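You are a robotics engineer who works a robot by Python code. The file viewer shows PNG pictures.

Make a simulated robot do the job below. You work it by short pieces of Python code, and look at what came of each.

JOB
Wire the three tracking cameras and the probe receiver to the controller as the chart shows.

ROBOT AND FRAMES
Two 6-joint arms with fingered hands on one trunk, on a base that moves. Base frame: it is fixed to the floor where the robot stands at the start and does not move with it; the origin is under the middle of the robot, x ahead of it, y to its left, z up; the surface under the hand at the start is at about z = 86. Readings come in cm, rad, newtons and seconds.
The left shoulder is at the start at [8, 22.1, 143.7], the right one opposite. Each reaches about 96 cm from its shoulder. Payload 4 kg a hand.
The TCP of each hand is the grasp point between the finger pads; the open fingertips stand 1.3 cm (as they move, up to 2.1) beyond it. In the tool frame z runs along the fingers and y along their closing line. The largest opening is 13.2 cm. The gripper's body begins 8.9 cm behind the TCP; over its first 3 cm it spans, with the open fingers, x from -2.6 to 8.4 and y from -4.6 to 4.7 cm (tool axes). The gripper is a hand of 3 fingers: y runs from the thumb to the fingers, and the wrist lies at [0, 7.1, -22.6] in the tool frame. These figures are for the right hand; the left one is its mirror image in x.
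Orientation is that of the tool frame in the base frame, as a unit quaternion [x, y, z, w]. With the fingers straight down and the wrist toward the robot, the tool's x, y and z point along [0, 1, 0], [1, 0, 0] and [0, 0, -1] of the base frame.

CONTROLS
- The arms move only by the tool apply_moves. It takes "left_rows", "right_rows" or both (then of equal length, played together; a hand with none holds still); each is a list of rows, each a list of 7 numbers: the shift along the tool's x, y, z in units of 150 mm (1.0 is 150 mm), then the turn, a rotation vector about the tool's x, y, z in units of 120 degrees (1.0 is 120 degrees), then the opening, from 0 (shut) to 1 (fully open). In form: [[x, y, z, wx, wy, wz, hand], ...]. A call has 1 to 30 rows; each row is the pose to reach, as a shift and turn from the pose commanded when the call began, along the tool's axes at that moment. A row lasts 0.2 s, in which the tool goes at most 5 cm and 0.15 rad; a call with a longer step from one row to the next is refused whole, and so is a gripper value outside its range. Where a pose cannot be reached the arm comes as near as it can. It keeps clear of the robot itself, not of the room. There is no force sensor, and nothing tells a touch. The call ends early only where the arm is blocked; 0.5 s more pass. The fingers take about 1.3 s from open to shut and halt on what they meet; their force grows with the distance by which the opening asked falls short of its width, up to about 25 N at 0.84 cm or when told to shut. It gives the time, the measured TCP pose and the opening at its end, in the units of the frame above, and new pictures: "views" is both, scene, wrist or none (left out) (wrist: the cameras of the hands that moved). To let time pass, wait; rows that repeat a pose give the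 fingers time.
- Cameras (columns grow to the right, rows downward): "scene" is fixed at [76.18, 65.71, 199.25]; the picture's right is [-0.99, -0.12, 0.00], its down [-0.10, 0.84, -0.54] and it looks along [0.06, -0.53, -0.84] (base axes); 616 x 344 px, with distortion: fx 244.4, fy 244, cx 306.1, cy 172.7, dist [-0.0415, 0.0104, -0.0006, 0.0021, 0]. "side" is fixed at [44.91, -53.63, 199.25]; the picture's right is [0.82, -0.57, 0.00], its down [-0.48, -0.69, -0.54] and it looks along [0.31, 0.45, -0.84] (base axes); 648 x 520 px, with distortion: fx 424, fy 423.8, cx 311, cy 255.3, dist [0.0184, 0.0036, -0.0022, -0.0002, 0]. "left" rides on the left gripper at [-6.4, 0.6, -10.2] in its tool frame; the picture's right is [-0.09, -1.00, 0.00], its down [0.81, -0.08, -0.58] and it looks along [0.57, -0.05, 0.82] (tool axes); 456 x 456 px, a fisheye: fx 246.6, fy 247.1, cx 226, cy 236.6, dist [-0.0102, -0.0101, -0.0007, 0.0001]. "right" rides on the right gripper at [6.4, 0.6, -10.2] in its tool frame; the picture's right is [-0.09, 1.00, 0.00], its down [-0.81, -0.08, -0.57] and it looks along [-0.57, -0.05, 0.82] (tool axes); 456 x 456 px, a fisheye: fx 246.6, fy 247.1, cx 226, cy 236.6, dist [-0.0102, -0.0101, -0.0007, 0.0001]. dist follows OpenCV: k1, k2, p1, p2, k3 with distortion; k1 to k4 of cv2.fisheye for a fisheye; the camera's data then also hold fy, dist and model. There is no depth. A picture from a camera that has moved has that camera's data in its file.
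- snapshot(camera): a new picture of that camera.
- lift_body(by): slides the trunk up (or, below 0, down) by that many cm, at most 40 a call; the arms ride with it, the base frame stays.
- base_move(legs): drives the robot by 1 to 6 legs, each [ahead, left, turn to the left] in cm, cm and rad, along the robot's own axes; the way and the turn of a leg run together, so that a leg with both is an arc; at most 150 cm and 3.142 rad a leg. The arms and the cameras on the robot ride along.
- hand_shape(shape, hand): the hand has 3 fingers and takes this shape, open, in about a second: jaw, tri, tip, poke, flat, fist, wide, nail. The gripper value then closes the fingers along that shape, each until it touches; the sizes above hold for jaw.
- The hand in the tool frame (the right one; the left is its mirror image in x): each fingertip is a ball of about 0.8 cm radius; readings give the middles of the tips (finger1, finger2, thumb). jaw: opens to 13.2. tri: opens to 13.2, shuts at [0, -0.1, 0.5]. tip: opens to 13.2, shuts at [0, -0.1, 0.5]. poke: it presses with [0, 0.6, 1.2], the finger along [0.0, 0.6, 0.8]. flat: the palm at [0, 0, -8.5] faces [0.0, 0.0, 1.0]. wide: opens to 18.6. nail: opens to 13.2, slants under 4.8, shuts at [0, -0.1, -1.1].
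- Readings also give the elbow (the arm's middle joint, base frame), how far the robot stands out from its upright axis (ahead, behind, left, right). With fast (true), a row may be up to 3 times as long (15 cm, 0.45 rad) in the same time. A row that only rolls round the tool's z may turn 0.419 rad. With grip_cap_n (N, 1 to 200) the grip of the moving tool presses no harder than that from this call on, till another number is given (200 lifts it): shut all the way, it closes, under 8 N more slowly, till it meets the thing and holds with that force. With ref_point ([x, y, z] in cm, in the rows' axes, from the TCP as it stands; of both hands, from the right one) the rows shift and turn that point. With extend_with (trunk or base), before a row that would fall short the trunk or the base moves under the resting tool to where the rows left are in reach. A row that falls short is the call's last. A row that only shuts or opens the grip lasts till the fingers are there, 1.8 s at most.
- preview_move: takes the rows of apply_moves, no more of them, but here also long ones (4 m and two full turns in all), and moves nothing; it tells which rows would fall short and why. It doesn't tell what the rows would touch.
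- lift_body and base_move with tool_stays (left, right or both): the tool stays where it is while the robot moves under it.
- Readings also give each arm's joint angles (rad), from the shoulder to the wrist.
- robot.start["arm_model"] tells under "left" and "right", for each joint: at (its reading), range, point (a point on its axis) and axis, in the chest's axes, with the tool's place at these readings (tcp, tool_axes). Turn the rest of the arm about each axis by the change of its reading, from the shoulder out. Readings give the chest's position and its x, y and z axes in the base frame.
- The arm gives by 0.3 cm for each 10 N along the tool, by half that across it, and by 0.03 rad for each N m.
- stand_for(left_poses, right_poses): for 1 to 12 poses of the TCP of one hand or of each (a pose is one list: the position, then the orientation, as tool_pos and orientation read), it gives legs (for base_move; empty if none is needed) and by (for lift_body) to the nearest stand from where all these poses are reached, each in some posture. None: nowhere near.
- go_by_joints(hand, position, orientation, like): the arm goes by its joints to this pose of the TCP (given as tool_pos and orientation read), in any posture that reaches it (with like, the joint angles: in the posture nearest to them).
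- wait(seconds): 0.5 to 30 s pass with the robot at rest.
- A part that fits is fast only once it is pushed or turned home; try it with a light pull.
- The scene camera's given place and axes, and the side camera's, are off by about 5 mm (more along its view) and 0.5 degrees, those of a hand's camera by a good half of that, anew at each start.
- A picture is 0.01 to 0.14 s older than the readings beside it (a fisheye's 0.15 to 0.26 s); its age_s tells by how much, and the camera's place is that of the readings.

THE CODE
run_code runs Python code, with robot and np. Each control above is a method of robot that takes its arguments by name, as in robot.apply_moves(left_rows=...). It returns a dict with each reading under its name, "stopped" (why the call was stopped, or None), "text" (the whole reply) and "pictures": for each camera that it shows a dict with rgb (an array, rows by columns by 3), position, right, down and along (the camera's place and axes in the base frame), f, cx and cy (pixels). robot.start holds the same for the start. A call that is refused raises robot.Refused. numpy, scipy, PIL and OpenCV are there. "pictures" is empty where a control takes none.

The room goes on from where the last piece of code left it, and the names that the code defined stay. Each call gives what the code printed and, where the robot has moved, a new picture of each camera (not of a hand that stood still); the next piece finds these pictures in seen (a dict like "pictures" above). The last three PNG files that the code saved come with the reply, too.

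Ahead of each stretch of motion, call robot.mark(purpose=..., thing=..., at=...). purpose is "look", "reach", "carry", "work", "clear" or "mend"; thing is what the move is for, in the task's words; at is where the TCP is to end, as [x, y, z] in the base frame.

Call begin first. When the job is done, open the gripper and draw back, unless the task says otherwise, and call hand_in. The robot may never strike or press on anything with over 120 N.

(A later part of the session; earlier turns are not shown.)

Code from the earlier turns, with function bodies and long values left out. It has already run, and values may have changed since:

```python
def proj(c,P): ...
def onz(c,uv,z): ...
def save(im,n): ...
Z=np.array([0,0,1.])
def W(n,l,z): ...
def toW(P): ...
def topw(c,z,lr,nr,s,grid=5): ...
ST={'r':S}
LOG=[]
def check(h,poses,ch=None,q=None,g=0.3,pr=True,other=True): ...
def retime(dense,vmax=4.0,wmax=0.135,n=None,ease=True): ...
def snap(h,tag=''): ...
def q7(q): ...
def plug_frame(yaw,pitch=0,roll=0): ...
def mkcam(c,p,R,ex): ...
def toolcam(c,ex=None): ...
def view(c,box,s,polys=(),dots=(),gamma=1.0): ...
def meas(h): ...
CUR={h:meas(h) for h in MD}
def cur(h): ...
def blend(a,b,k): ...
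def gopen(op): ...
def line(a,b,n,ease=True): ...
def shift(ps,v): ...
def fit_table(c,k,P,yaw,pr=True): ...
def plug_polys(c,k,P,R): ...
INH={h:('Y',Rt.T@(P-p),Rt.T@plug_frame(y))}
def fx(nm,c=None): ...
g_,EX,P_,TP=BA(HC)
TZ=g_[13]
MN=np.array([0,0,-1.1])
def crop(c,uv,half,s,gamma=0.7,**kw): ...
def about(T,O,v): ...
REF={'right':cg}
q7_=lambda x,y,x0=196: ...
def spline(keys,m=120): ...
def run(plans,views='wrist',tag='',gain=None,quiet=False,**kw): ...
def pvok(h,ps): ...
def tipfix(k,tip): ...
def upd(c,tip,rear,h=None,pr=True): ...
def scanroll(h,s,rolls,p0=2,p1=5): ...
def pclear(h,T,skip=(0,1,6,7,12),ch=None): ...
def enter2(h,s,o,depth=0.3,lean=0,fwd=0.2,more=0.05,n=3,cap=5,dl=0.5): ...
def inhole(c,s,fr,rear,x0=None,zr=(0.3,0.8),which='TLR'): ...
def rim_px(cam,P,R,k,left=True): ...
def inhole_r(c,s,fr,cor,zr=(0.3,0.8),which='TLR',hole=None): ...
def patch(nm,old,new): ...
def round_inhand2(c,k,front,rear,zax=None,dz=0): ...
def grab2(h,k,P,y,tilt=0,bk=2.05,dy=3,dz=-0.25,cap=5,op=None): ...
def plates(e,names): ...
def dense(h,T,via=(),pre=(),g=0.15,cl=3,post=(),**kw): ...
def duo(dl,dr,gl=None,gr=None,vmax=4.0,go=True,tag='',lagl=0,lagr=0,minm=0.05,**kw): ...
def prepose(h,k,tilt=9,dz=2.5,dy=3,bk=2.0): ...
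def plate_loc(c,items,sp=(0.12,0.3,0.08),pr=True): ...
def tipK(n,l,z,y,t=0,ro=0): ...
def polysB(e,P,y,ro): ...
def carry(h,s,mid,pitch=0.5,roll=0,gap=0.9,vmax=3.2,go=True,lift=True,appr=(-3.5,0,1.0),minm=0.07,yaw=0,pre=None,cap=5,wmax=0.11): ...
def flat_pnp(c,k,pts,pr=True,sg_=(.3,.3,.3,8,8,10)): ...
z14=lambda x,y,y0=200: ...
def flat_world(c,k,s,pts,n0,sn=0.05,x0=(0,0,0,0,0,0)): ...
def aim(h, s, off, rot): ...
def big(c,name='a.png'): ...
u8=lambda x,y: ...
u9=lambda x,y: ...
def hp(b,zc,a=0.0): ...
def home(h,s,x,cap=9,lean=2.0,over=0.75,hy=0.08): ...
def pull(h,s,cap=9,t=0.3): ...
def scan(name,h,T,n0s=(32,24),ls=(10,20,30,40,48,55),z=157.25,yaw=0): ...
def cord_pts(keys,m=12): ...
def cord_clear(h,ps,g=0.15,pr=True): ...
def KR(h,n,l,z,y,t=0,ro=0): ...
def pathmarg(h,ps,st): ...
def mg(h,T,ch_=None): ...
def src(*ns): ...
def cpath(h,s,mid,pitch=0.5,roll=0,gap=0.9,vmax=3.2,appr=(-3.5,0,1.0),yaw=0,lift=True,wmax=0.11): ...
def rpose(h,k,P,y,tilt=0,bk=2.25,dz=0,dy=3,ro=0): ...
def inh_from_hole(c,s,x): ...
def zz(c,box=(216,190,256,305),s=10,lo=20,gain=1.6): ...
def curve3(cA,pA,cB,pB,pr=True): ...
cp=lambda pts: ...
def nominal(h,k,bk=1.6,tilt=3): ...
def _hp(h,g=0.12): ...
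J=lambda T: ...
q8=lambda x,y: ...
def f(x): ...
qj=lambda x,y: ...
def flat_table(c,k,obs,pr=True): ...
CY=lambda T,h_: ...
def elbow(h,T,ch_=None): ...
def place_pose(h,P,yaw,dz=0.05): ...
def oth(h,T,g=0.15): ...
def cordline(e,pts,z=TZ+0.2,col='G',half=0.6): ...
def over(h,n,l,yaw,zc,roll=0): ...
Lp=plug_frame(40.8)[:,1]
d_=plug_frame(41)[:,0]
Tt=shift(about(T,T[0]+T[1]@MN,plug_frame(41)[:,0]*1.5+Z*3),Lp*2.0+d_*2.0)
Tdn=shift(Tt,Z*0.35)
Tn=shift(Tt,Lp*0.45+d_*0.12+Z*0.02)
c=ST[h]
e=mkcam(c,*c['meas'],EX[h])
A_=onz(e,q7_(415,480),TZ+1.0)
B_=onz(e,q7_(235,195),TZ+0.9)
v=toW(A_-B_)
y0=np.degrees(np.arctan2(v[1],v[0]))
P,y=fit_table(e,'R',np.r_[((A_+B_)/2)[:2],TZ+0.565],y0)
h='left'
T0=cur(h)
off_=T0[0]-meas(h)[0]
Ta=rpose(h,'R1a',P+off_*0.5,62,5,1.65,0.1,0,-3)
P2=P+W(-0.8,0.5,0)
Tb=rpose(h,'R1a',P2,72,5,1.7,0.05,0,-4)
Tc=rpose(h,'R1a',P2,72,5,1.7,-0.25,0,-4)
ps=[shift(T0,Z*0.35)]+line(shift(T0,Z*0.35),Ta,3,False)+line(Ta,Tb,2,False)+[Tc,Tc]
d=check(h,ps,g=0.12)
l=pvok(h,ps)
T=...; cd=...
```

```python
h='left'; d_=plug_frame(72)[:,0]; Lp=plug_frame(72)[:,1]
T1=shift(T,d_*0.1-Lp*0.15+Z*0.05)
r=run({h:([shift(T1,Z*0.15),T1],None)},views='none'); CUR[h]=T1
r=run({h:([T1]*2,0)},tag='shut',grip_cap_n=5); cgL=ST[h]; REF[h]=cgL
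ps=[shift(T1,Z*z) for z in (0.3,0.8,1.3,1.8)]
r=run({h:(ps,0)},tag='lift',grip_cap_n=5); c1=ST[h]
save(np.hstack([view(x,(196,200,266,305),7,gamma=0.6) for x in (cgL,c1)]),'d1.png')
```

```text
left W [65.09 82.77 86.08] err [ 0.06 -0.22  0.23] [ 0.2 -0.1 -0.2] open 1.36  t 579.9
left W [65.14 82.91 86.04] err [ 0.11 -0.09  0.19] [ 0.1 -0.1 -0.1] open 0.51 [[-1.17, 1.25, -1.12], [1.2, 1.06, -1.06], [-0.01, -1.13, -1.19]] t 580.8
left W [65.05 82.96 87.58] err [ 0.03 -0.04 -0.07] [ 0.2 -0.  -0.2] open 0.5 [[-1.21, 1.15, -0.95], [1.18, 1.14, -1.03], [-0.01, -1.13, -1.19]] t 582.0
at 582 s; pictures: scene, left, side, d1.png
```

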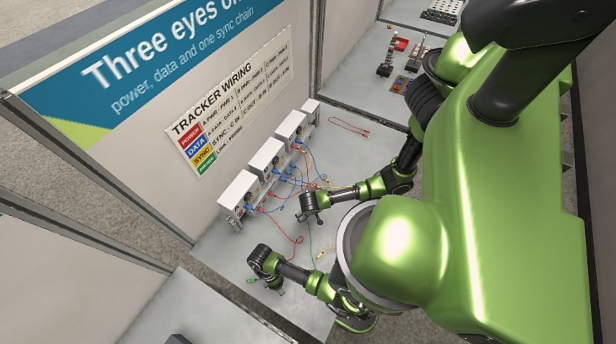

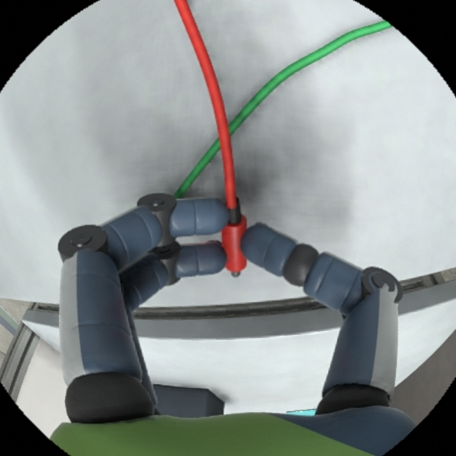

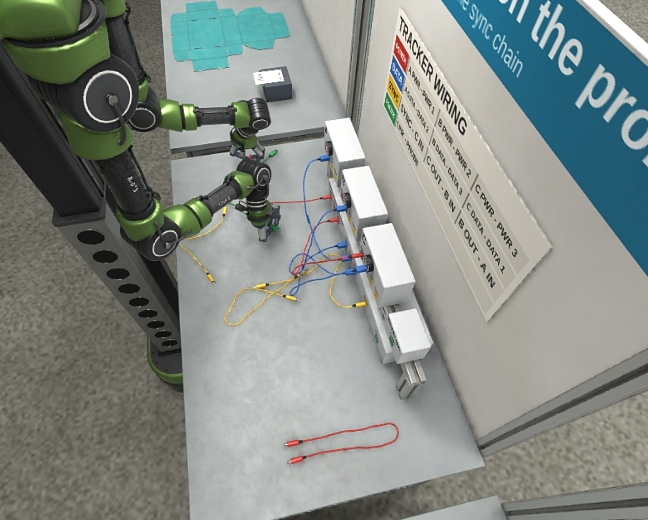

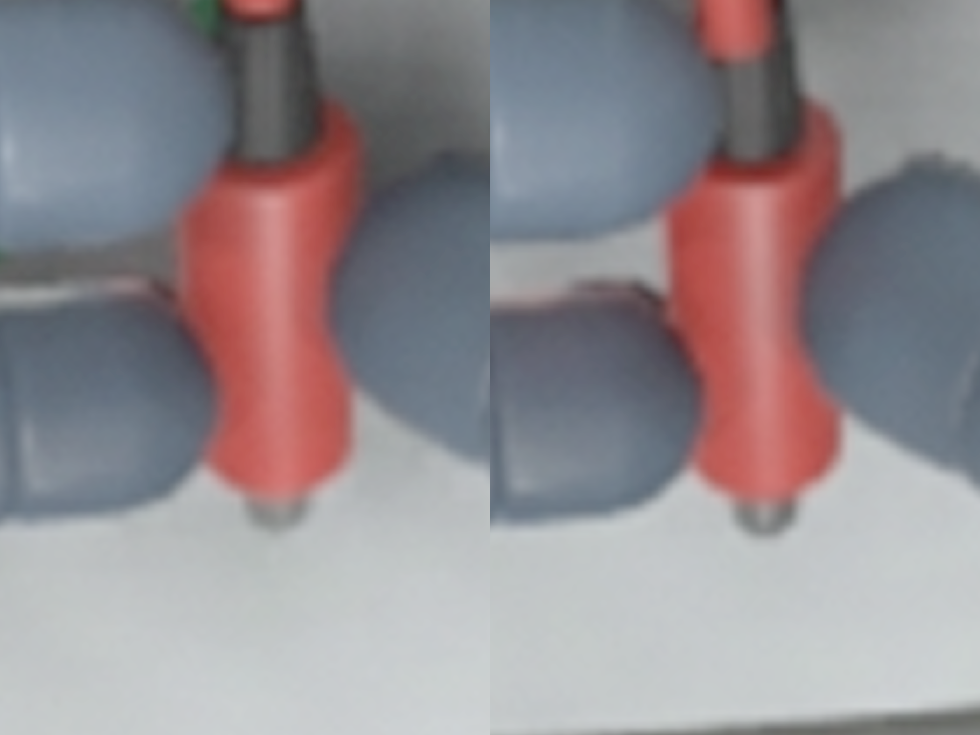

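```python
h='left'; INH[h]=round_inhand2(cgL,'R',q7_(275,497),q7_(268,178)); upd(c1,q7_(765,538),q7_(752,180)); print(INH[h][1].round(2),INH[h][2][:,0].round(3))
e=mkcam(cd,*cd['meas'],EX[h]); cA=[c_ for c_ in LOG if c_['name']=='left' and c_['tag']=='down'][-2]; e=mkcam(cA,*cA['meas'],EX[h])
PG,yG=fit_table(e,'G',W(72.35,85.0,TZ+0.41),45); print(toW(PG).round(2),yG)
save(crop(e,proj(e,PG),25,14,gamma=0.7,polys=plug_polys(e,'G',PG,plug_frame(yG))),'d1.png')
def anvil(h,Pc,yaw,ztop,roll,tilt,ptool,up=0):
    R=KR(h,0,0,0,yaw,tilt,roll)[1]; return np.array([Pc[0],Pc[1],ztop+0.565+up])-R@np.array(ptool),R
LG=plug_frame(yG)[:,1]; dG=plug_frame(yG)[:,0]
Tq=anvil(h,PG+LG*0.38+dG*0.3,yG,TZ+0.82,-11,5,INH[h][1],0.7); T0=cur(h)
ps=retime(spline([T0,shift(blend(T0,Tq,0.5),Z*0.8),Tq]),2.0,0.09); d=check(h,ps,g=0.06); l=pvok(h,ps)
```

```text
len 2.74 mid [ 0.6  -0.1  -0.62] front [ 1.95 -0.28 -0.51] dir [ 0.988 -0.132  0.08 ]
in hand: fwd 0.01 left -0.04 yaw 0.1 pitch 0.3
[ 0.62 -0.07 -0.62] [ 0.988 -0.133  0.073]
plug moved by [1.75 1.29] yaw 33.9 rms 0.251 747
[74.1  86.29 86.55] 33.9421312842683
crop origin 163 300 scale 14
left {'n': 10, 'marg': np.float64(0.05), 'at': 0, 'jstep': np.float64(0.09), 'clear': (1.5, 8, 12), 'cat': 9, 'other': np.float64(14.6), 'qend': [0.18, -0.08, 1.51, -0.49, -1.58, -1.09]}
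preview: every row is in reach
at 582 s; pictures: scene, side, d1.png
```

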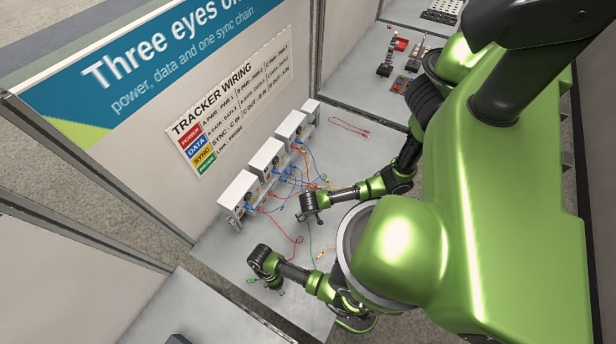

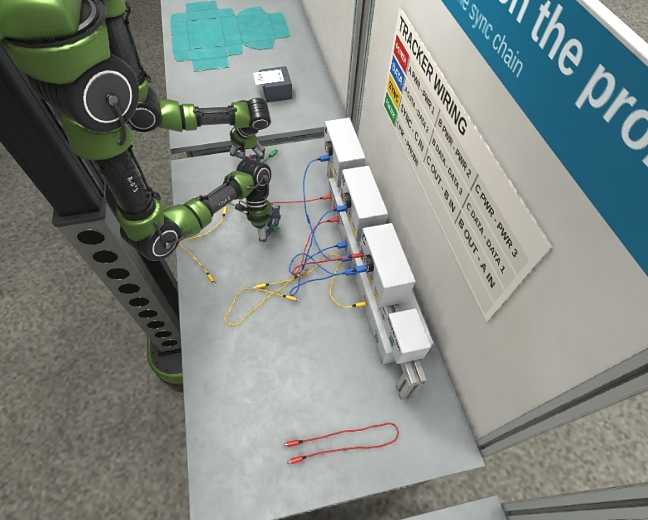

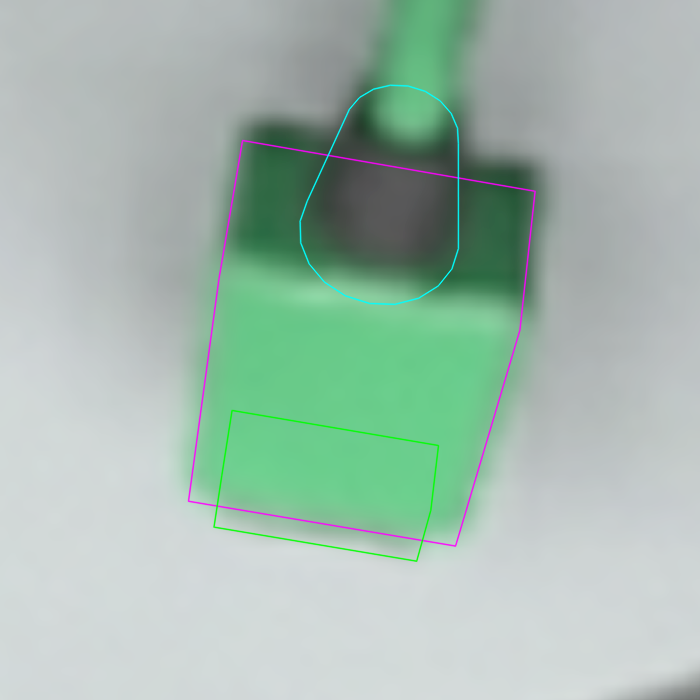

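```python
h='left'; PG=W(72.7,85.3,TZ+0.41); yG=40; LG=plug_frame(yG)[:,1]; dG=plug_frame(yG)[:,0]
Tq=anvil(h,PG+LG*0.3-dG*2.6,yG,TZ+0.82,-10,5,INH[h][1],0.55); T0=cur(h)
ps=retime(spline([T0,shift(blend(T0,Tq,0.5),Z*0.4),Tq]),2.0,0.09); d=check(h,ps,g=0.06); l=pvok(h,ps)
if d and d['marg']>0.03 and 'every row' in l:
    robot.mark(purpose='mend',thing='seat the red power plug deeper in the grip',at=Tq[0].tolist())
    r=run({h:(ps,0)},tag='overGa',grip_cap_n=5); c=ST[h]; e=mkcam(c,*c['meas'],EX[h]); k,Pt,Rp=INH[h]
    save(np.hstack([view(c,(196,200,276,335),7,gamma=0.7),view(c,(196,200,276,335),7,gamma=0.7,polys=plug_polys(e,'G',PG,plug_frame(yG))+plug_polys(toolcam(c),k,Pt,Rp))]),'d1.png')
```

```text
left {'n': 9, 'marg': np.float64(0.05), 'at': 0, 'jstep': np.float64(0.08), 'clear': (1.4, 8, 12), 'cat': 7, 'other': np.float64(14.5), 'qend': [0.09, -0.17, 1.59, -0.47, -1.67, -0.91]}
preview: every row is in reach
left W [70.25 83.31 87.31] err [ 0.05 -0.04 -0.12] [ 0.2 -0.3 -0.1] open 0.5 [[-1.21, 1.15, -0.95], [1.18, 1.14, -1.03], [-0.01, -1.13, -1.19]] t 584.4
at 584 s; pictures: scene, left, side, d1.png
```

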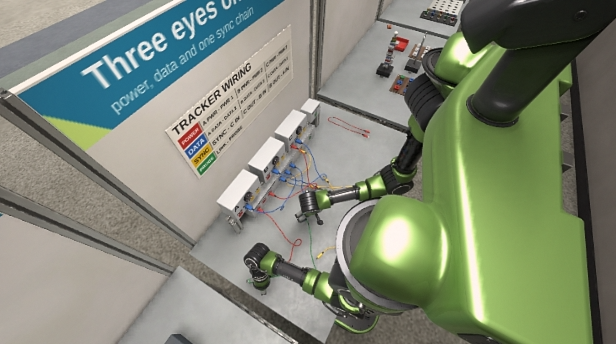

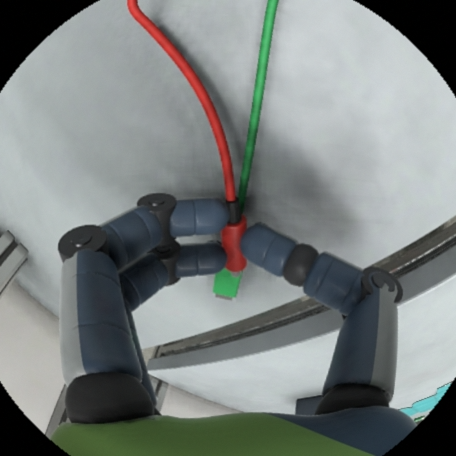

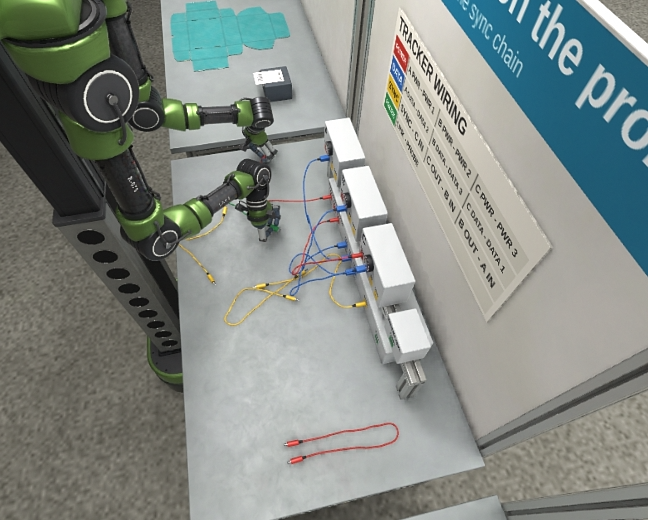

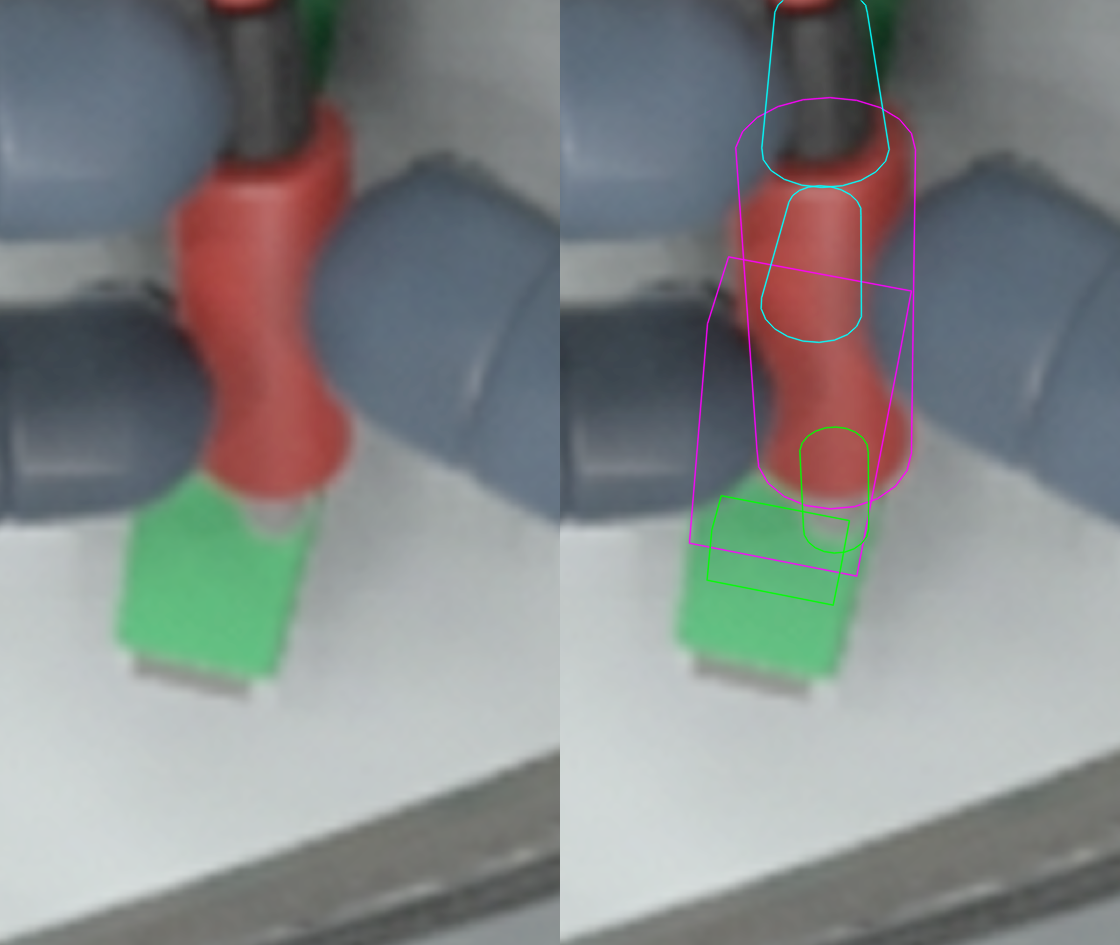

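```python
h='left'; c=ST[h]; e=mkcam(c,*c['meas'],EX[h]); q8=lambda x,y:np.array([196+x/7,200+y/7])
A_=onz(e,q8(118,645),TZ+0.8); B_=onz(e,q8(275,682),TZ+0.8); C_=onz(e,q8(313,520),TZ+0.8); D_=onz(e,q8(137,515),TZ+0.8)
v=toW((B_-C_)+(A_-D_)); y1=np.degrees(np.arctan2(v[1],v[0])); w=toW(B_-A_); y2=np.degrees(np.arctan2(w[1],w[0]))-90; print(np.linalg.norm(w).round(2),y1,y2)
yG=(y1+y2)/2; LG=plug_frame(yG)[:,1]; dG=plug_frame(yG)[:,0]; PG=(A_+B_)/2-dG*1.325; print(toW(PG).round(2),yG)
err=c['meas'][0]-cur(h)[0]; err[2]=0
Pc=PG+LG*0.38+dG*0.45-err*0.5
Ta=anvil(h,Pc,yG-4,TZ+0.82,-12,5,INH[h][1],0.25); Tb=anvil(h,Pc,yG-4,TZ+0.82,-12,5,[INH[h][1][0],-0.07,-1.2],-0.12)
T0=cur(h); ps=retime([T0,Ta],1.5)+line(Ta,Tb,4,False); d=check(h,ps,g=0.06); print(toW(Ta[0]).round(2),toW(Tb[0]).round(2))
robot.mark(purpose='mend',thing='seat the red power plug deeper in the grip',at=Tb[0].tolist())
r=run({h:(ps,0)},tag='seat',grip_cap_n=4); c1=ST[h]
save(np.hstack([view(x,(196,200,276,325),7,gamma=0.7) for x in (c,c1)]),'d1.png')
```

```text
1.53 38.328793334258485 36.66694493799304
[73.91 86.37 86.94] 37.49786913612576
left {'n': 10, 'marg': np.float64(0.35), 'at': 0, 'jstep': np.float64(0.05), 'clear': (0.1, 8, 12), 'cat': 9, 'other': np.float64(15.6), 'qend': [0.19, -0.08, 1.46, -0.48, -1.53, -1.09]}
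[73.65 86.48 87.13] [73.76 86.41 86.2 ]
left W [73.82 86.48 86.78] err [0.06 0.07 0.58] [ 0.3 -0.4 -0. ] open 0.62 [[-1.22, 1.26, -1.18], [1.21, 1.06, -1.07], [0.01, -1.03, -1.25]] t 586.7
at 587 s; pictures: scene, left, side, d1.png
```

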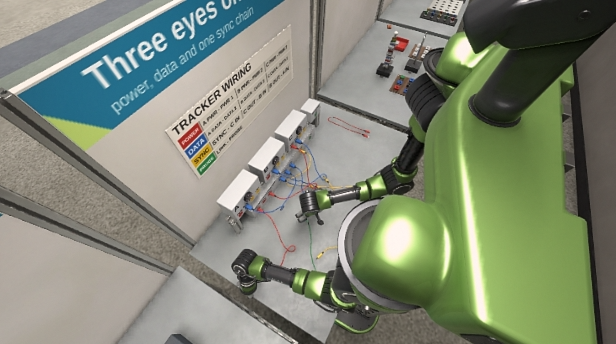

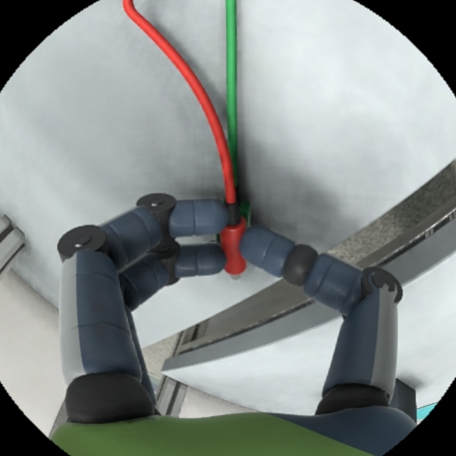

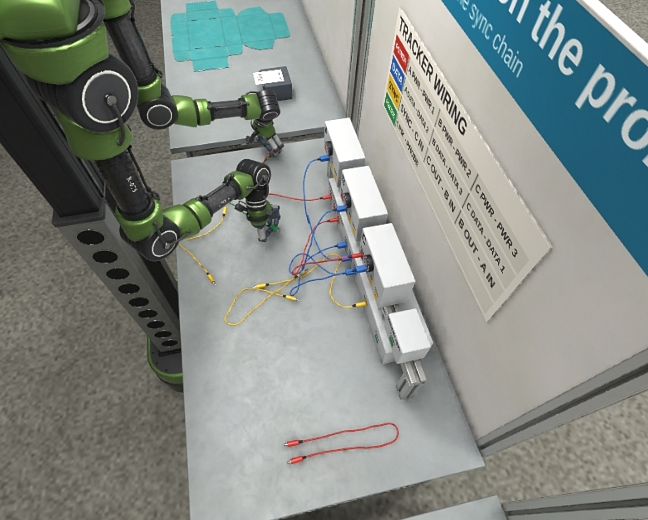

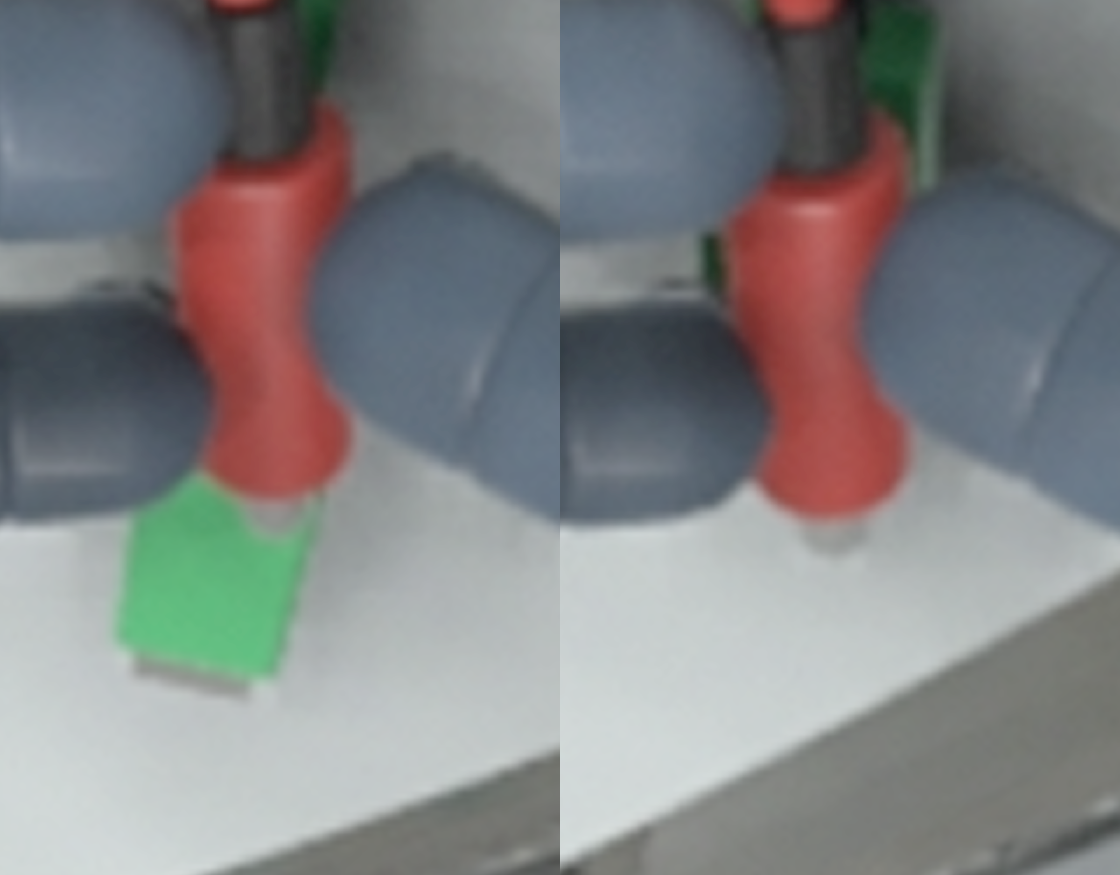

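```python
c=ST['left']; e=mkcam(c,*c['meas'],EX['left']); Pg=PG.copy(); Pg[2]=TZ+0.41
im=view(c,(186,160,286,295),8,gamma=0.55); im2=view(c,(186,160,286,295),8,gamma=0.55,polys=plug_polys(e,'G',Pg,plug_frame(yG)))
save(np.hstack([im,im2]),'a.png')
print([toW(c['meas'][0]+c['meas'][1]@t_).round(2).tolist() for t_ in c['tips']])
print([((c['meas'][0]+c['meas'][1]@t_-Pg)@plug_frame(yG)).round(2).tolist() for t_ in c['tips']])
sd=fx('side',snap('side')); save(crop(sd,proj(sd,Pg),22,18,gamma=0.8),'b.png')
```

```text
[[73.27, 84.9, 88.08], [75.18, 86.42, 88.15], [73.04, 87.47, 87.78]]
[[-1.4, -0.78, 1.52], [1.04, -0.73, 1.6], [-0.02, 1.41, 1.23]]
crop origin 250 131 scale 18
at 587 s; pictures: a.png, b.png
```

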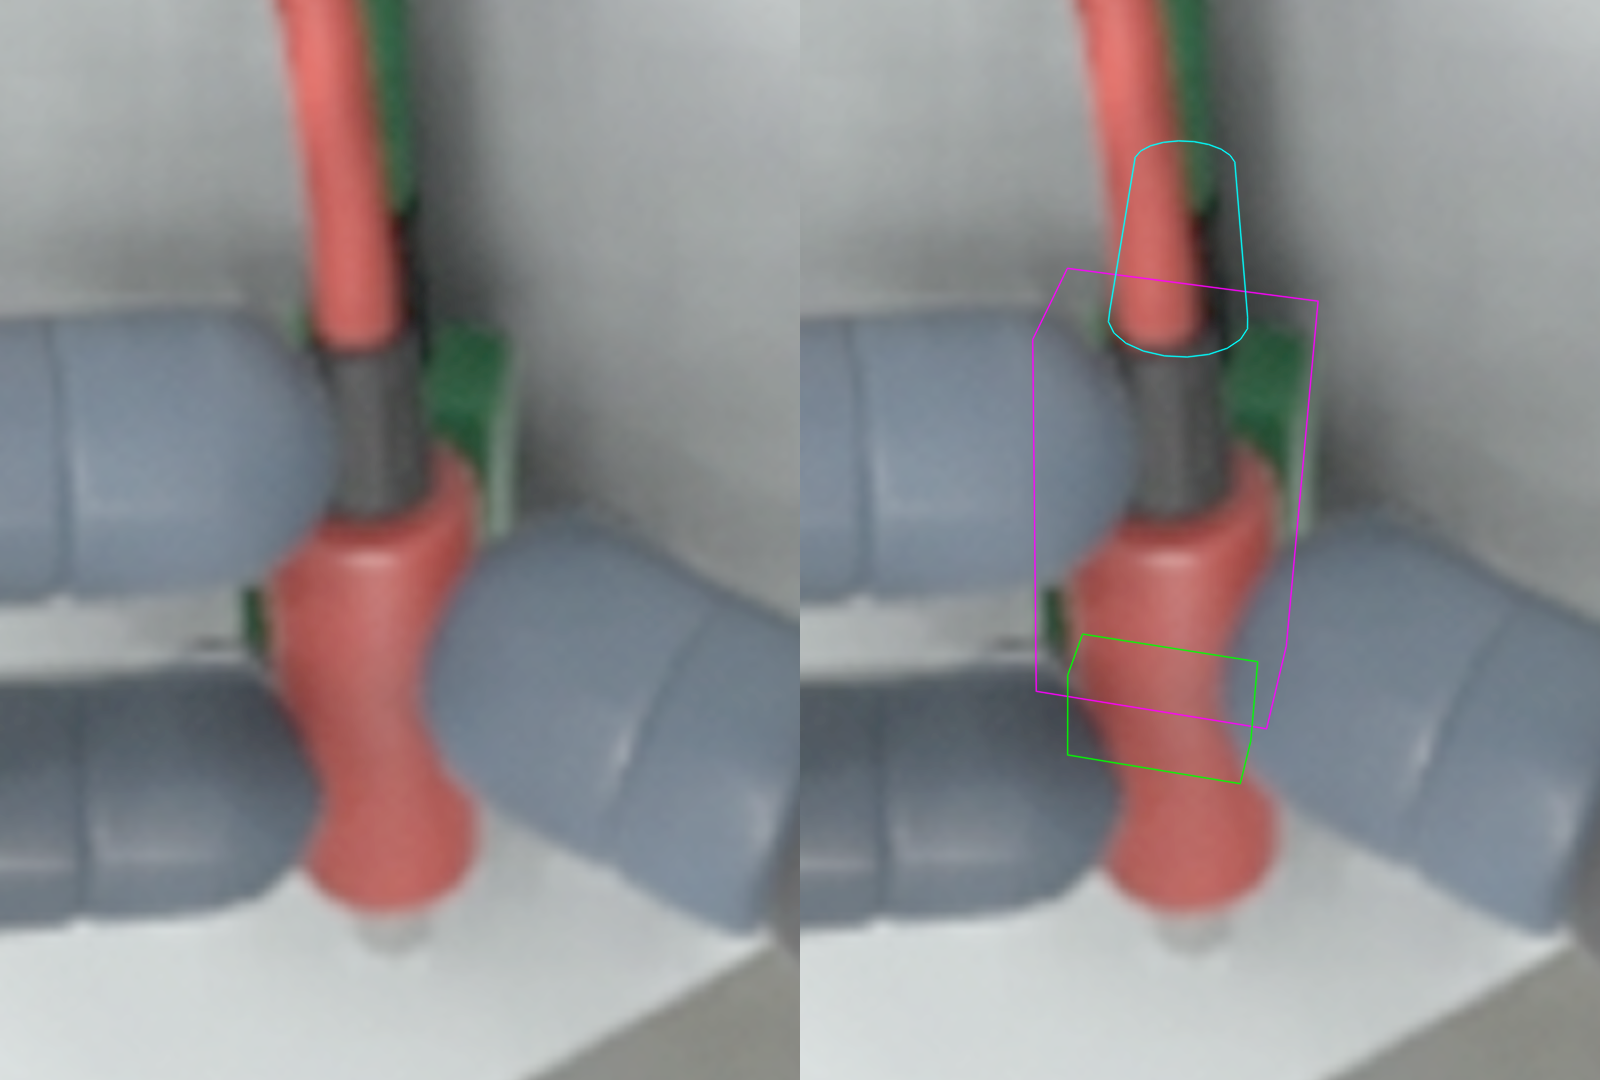

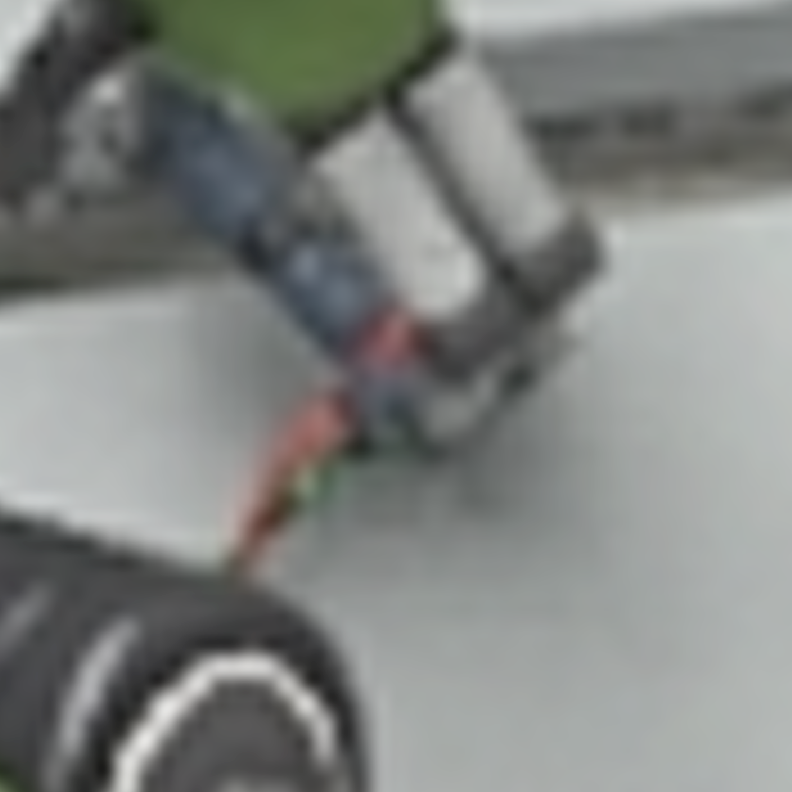

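```python
h='left'; c0=ST[h]; Tb=cur(h); Tm=shift(Tb,Z*0.48); Tn=shift(Tb,Z*0.1+dG*0.08)
robot.mark(purpose='mend',thing='seat the red power plug deeper in the grip',at=Tn[0].tolist())
r=run({h:([Tm],0)},views='none',grip_cap_n=4); CUR[h]=Tm
r=run({h:([Tm,Tm,blend(Tm,Tn,0.5),Tn],gopen(1.15))},tag='loose'); c1=ST[h]; print(ST['r']['left_fingertips'])
save(np.hstack([view(x,(196,200,276,325),7,gamma=0.7) for x in (c0,c1)]),'d1.png')
```

```text
left W [73.88 86.42 86.86] err [0.12 0.01 0.18] [ 0.2 -0.3 -0.2] open 0.54 [[-1.22, 1.26, -1.18], [1.21, 1.06, -1.07], [0.01, -1.03, -1.25]] t 587.2
left W [73.89 86.39 86.43] err [ 0.06 -0.07  0.13] [ 0.  -0.3 -0.1] open 1.32  t 588.7
[[-1.25, 1.54, -1.21], [1.23, 1.39, -1.09], [0.1, -1.39, -1.33]]
at 589 s; pictures: scene, left, side, d1.png
```

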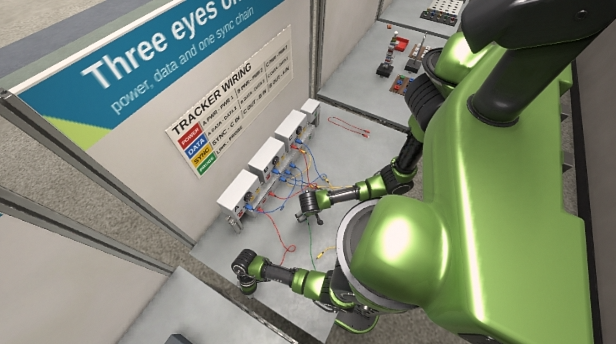

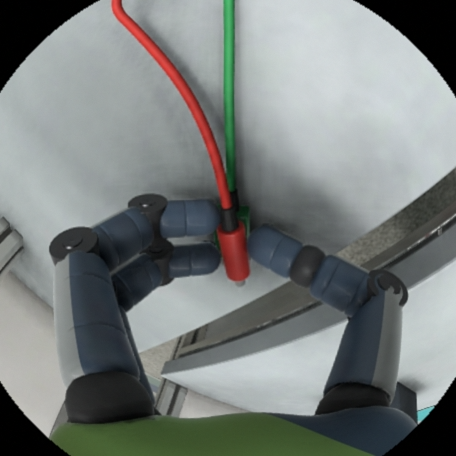

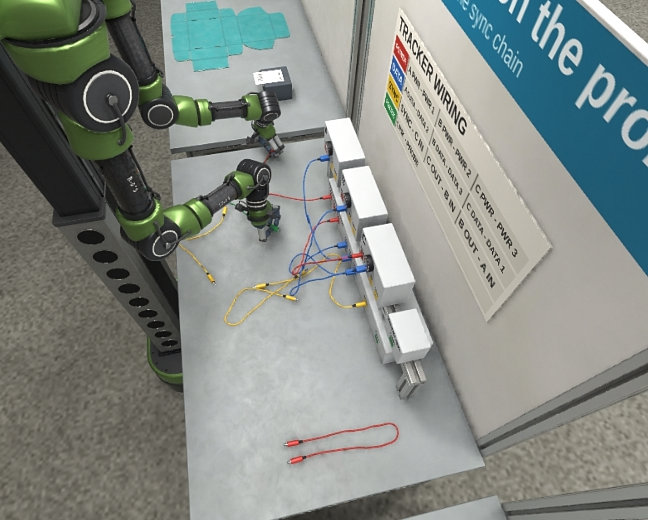

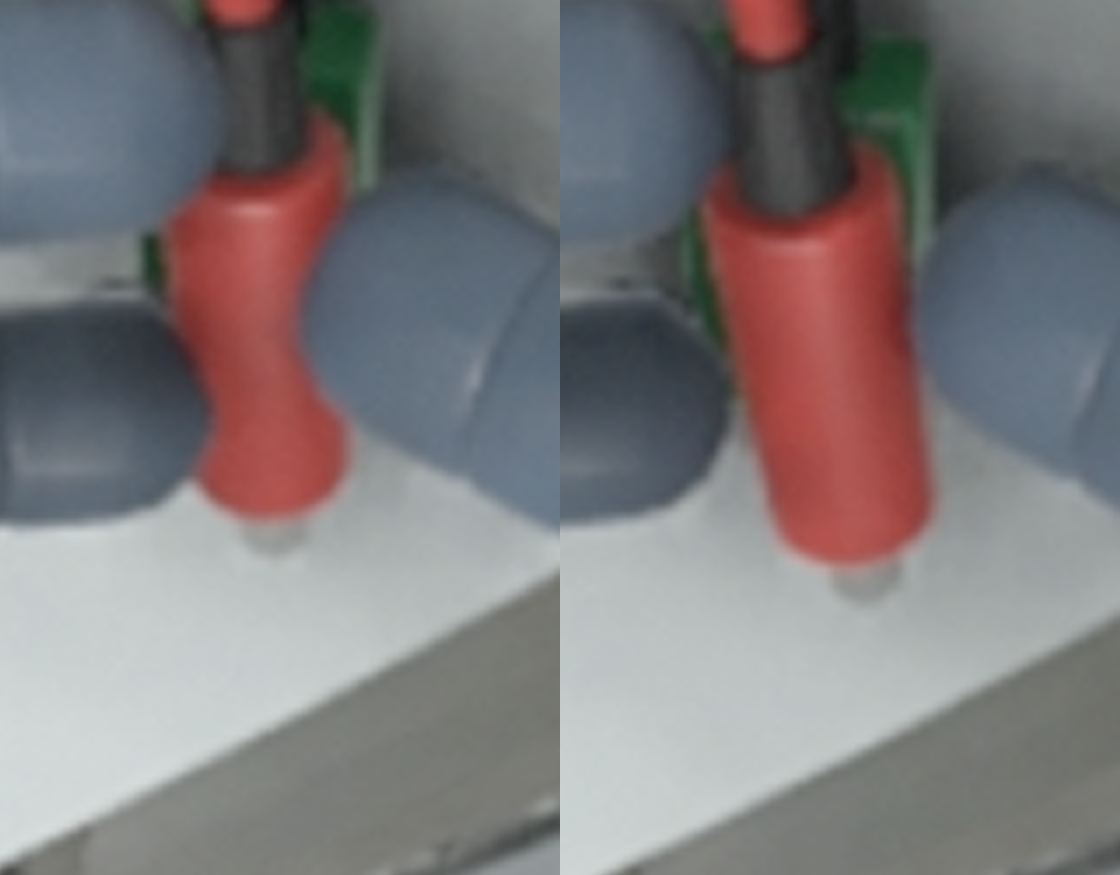

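```python
h='left'; c0=ST[h]; T0=cur(h); Pm=T0[0]+T0[1]@np.array([0.6,-0.05,-1.15])
T1=shift(about(T0,Pm,Z*7),dG*0.1)
r=run({h:([blend(T0,T1,0.5),T1],None)},views='none'); CUR[h]=T1
r=run({h:([T1]*2,0)},tag='shut',grip_cap_n=8); cgL=ST[h]
save(np.hstack([view(x,(196,200,276,325),7,gamma=0.7) for x in (c0,cgL)]),'d1.png')
```

```text
left W [74.12 86.49 86.38] err [0.15 0.   0.08] [-0.1 -0.4 -0.5] open 1.22  t 590.7
left W [74.02 86.5  86.43] err [0.05 0.   0.13] [-0.  -0.2 -0.4] open 0.85 [[-1.12, 1.47, -1.09], [1.22, 1.18, -1.18], [0.03, -1.1, -1.17]] t 591.6
at 592 s; pictures: scene, left, side, d1.png
```

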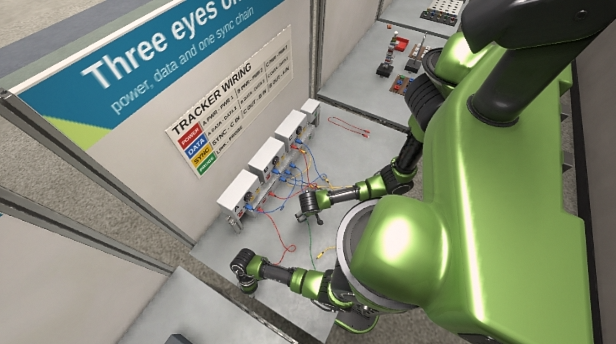

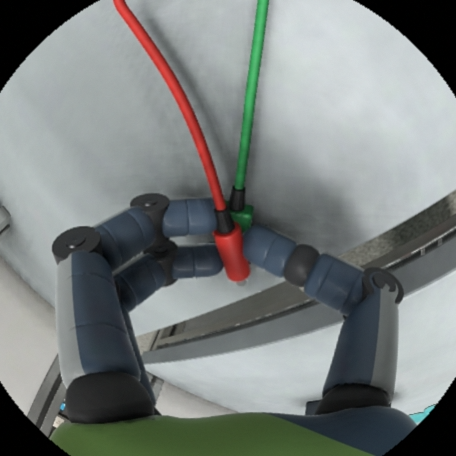

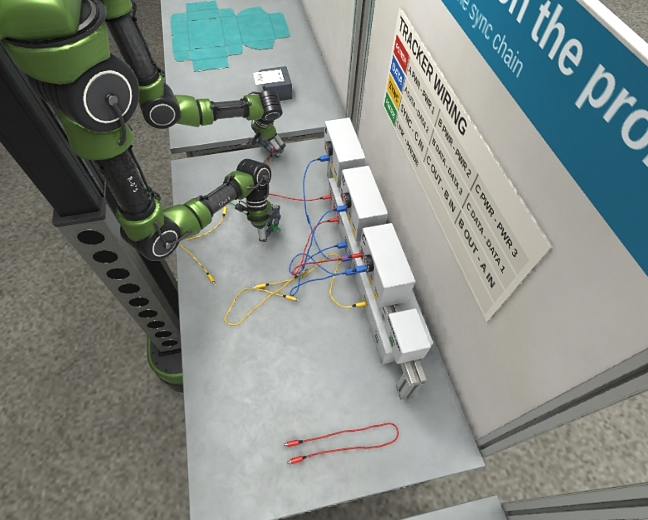

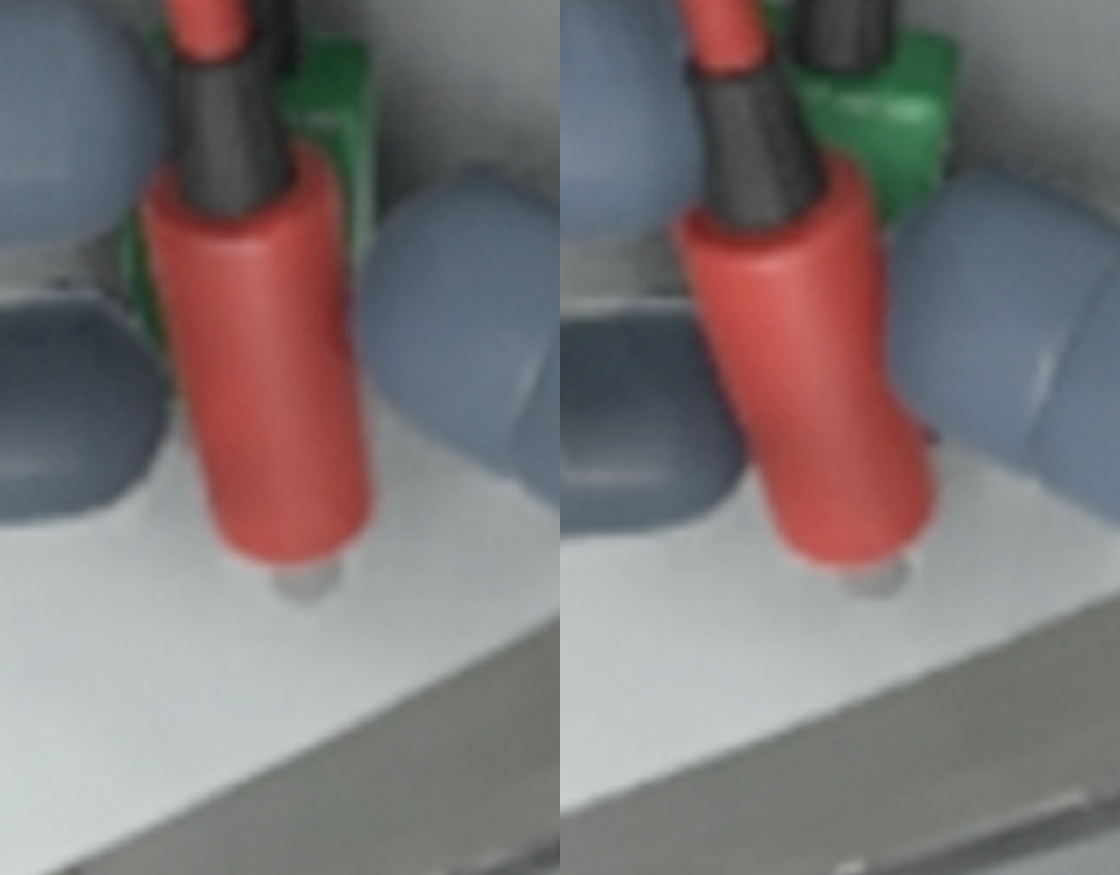

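```python
h='left'; T0=cur(h)
ps=[T0]+[shift(T0,Z*z) for z in (0.3,0.8,1.5,2.3)]
robot.mark(purpose='carry',thing='red power plug to camera A PWR',at=ps[-1][0].tolist())
r=run({h:(ps,0)},tag='lift',grip_cap_n=12); c1=ST[h]
save(np.hstack([view(x,(196,200,276,325),7,gamma=0.7) for x in (cgL,c1)]),'d1.png')
```

```text
left W [74.2  86.48 88.44] err [ 0.23 -0.02 -0.16] [ 0.  -0.1 -0.4] open 0.79 [[-1.23, 1.44, -1.13], [1.22, 1.18, -1.18], [0.04, -1.04, -1.34]] t 594.4
at 595 s; pictures: scene, left, side, d1.png
```

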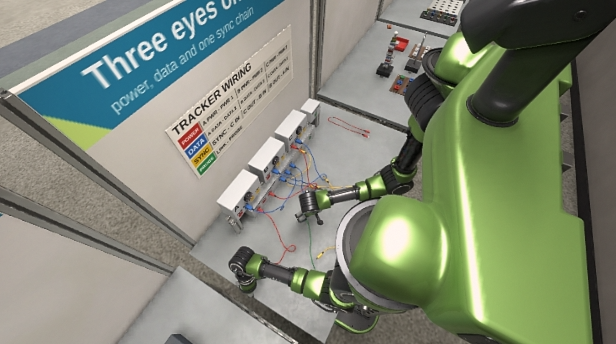

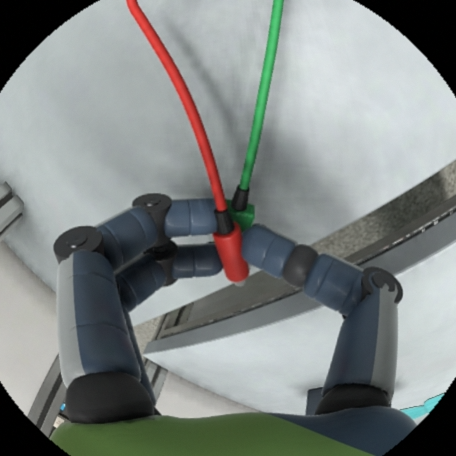

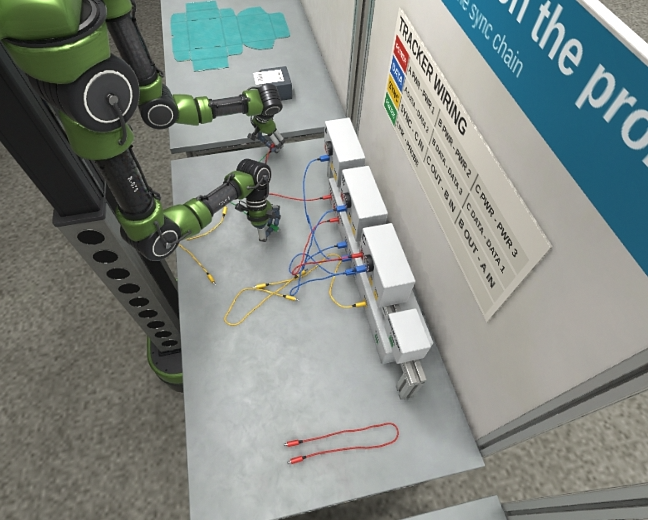

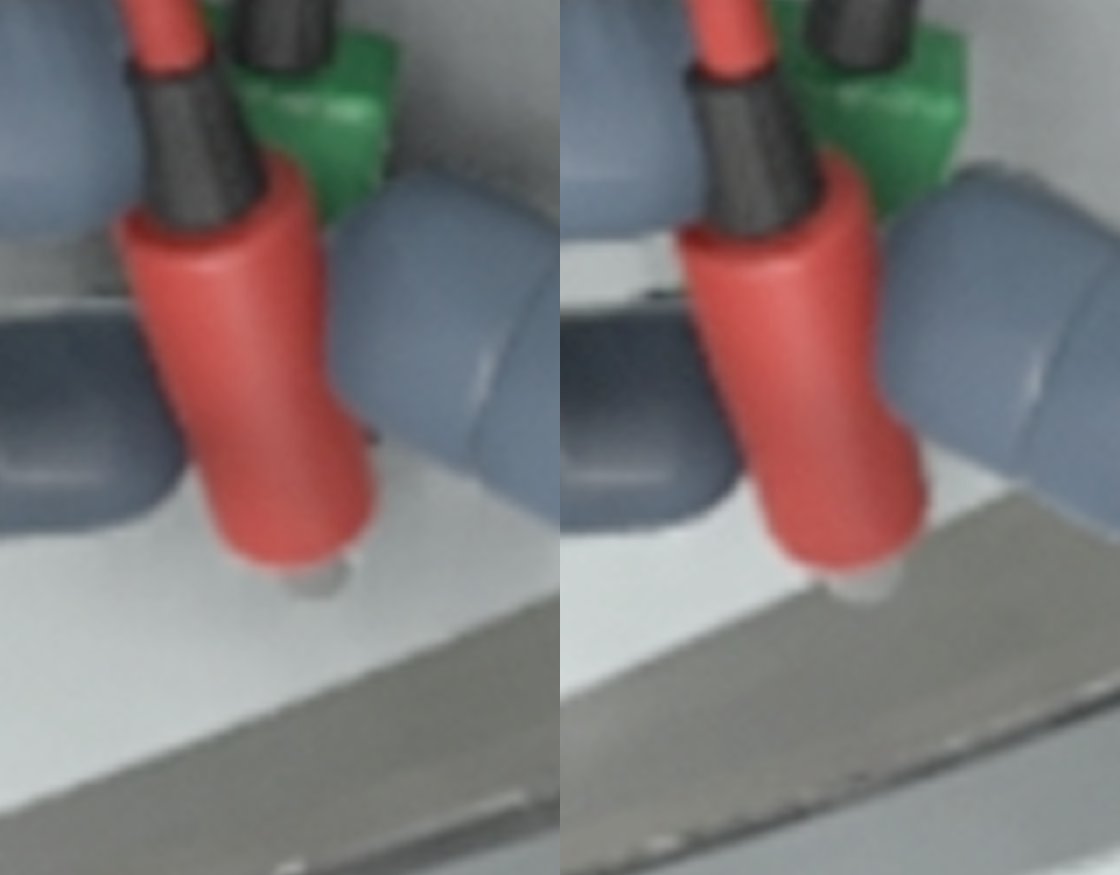

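```python
h='left'; c0=ST[h]; Tup=cur(h); Td=shift(Tup,-Z*2.25); Pm=Td[0]+Td[1]@np.array([0.6,0.05,-1.15]); ax=plug_frame(50)[:,0]
T1=shift(about(Td,Pm,ax*-11),Z*0.08)
ps=[shift(Td,Z*1.2),shift(Td,Z*0.4),Td]; check(h,ps+line(Td,T1,3,False),g=0.1)
robot.mark(purpose='mend',thing='free the green plug from the fingers',at=T1[0].tolist())
r=run({h:(ps,0)},views='none',grip_cap_n=8); CUR[h]=Td
r=run({h:([Td,Td]+line(Td,T1,3,False),gopen(1.15))},tag='loose'); c1=ST[h]; print(ST['r']['left_fingertips'])
save(np.hstack([view(x,(186,190,276,315),7,gamma=0.7) for x in (c0,c1)]),'d1.png')
```

```text
left {'n': 6, 'marg': np.float64(0.39), 'at': 0, 'jstep': np.float64(0.05), 'clear': (0.0, 8, 12), 'cat': 4, 'other': np.float64(18.0), 'qend': [0.3, -0.14, 1.53, -0.32, -1.43, -1.06]}
left W [74.2  86.44 86.43] err [ 0.23 -0.05  0.08] [ 0.1 -0.2 -0.4] open 0.7 [[-1.26, 1.49, -0.94], [1.22, 1.25, -1.17], [0.06, -0.94, -1.36]] t 596.0
left W [74.28 86.37 86.4 ] err [ 0.14  0.02 -0.07] [-0.2 -0.2 -0.4] open 1.21  t 598.1
[[-1.17, 1.41, -1.09], [1.16, 1.63, -0.98], [0.01, -1.52, -1.21]]
at 598 s; pictures: scene, left, side, d1.png
```

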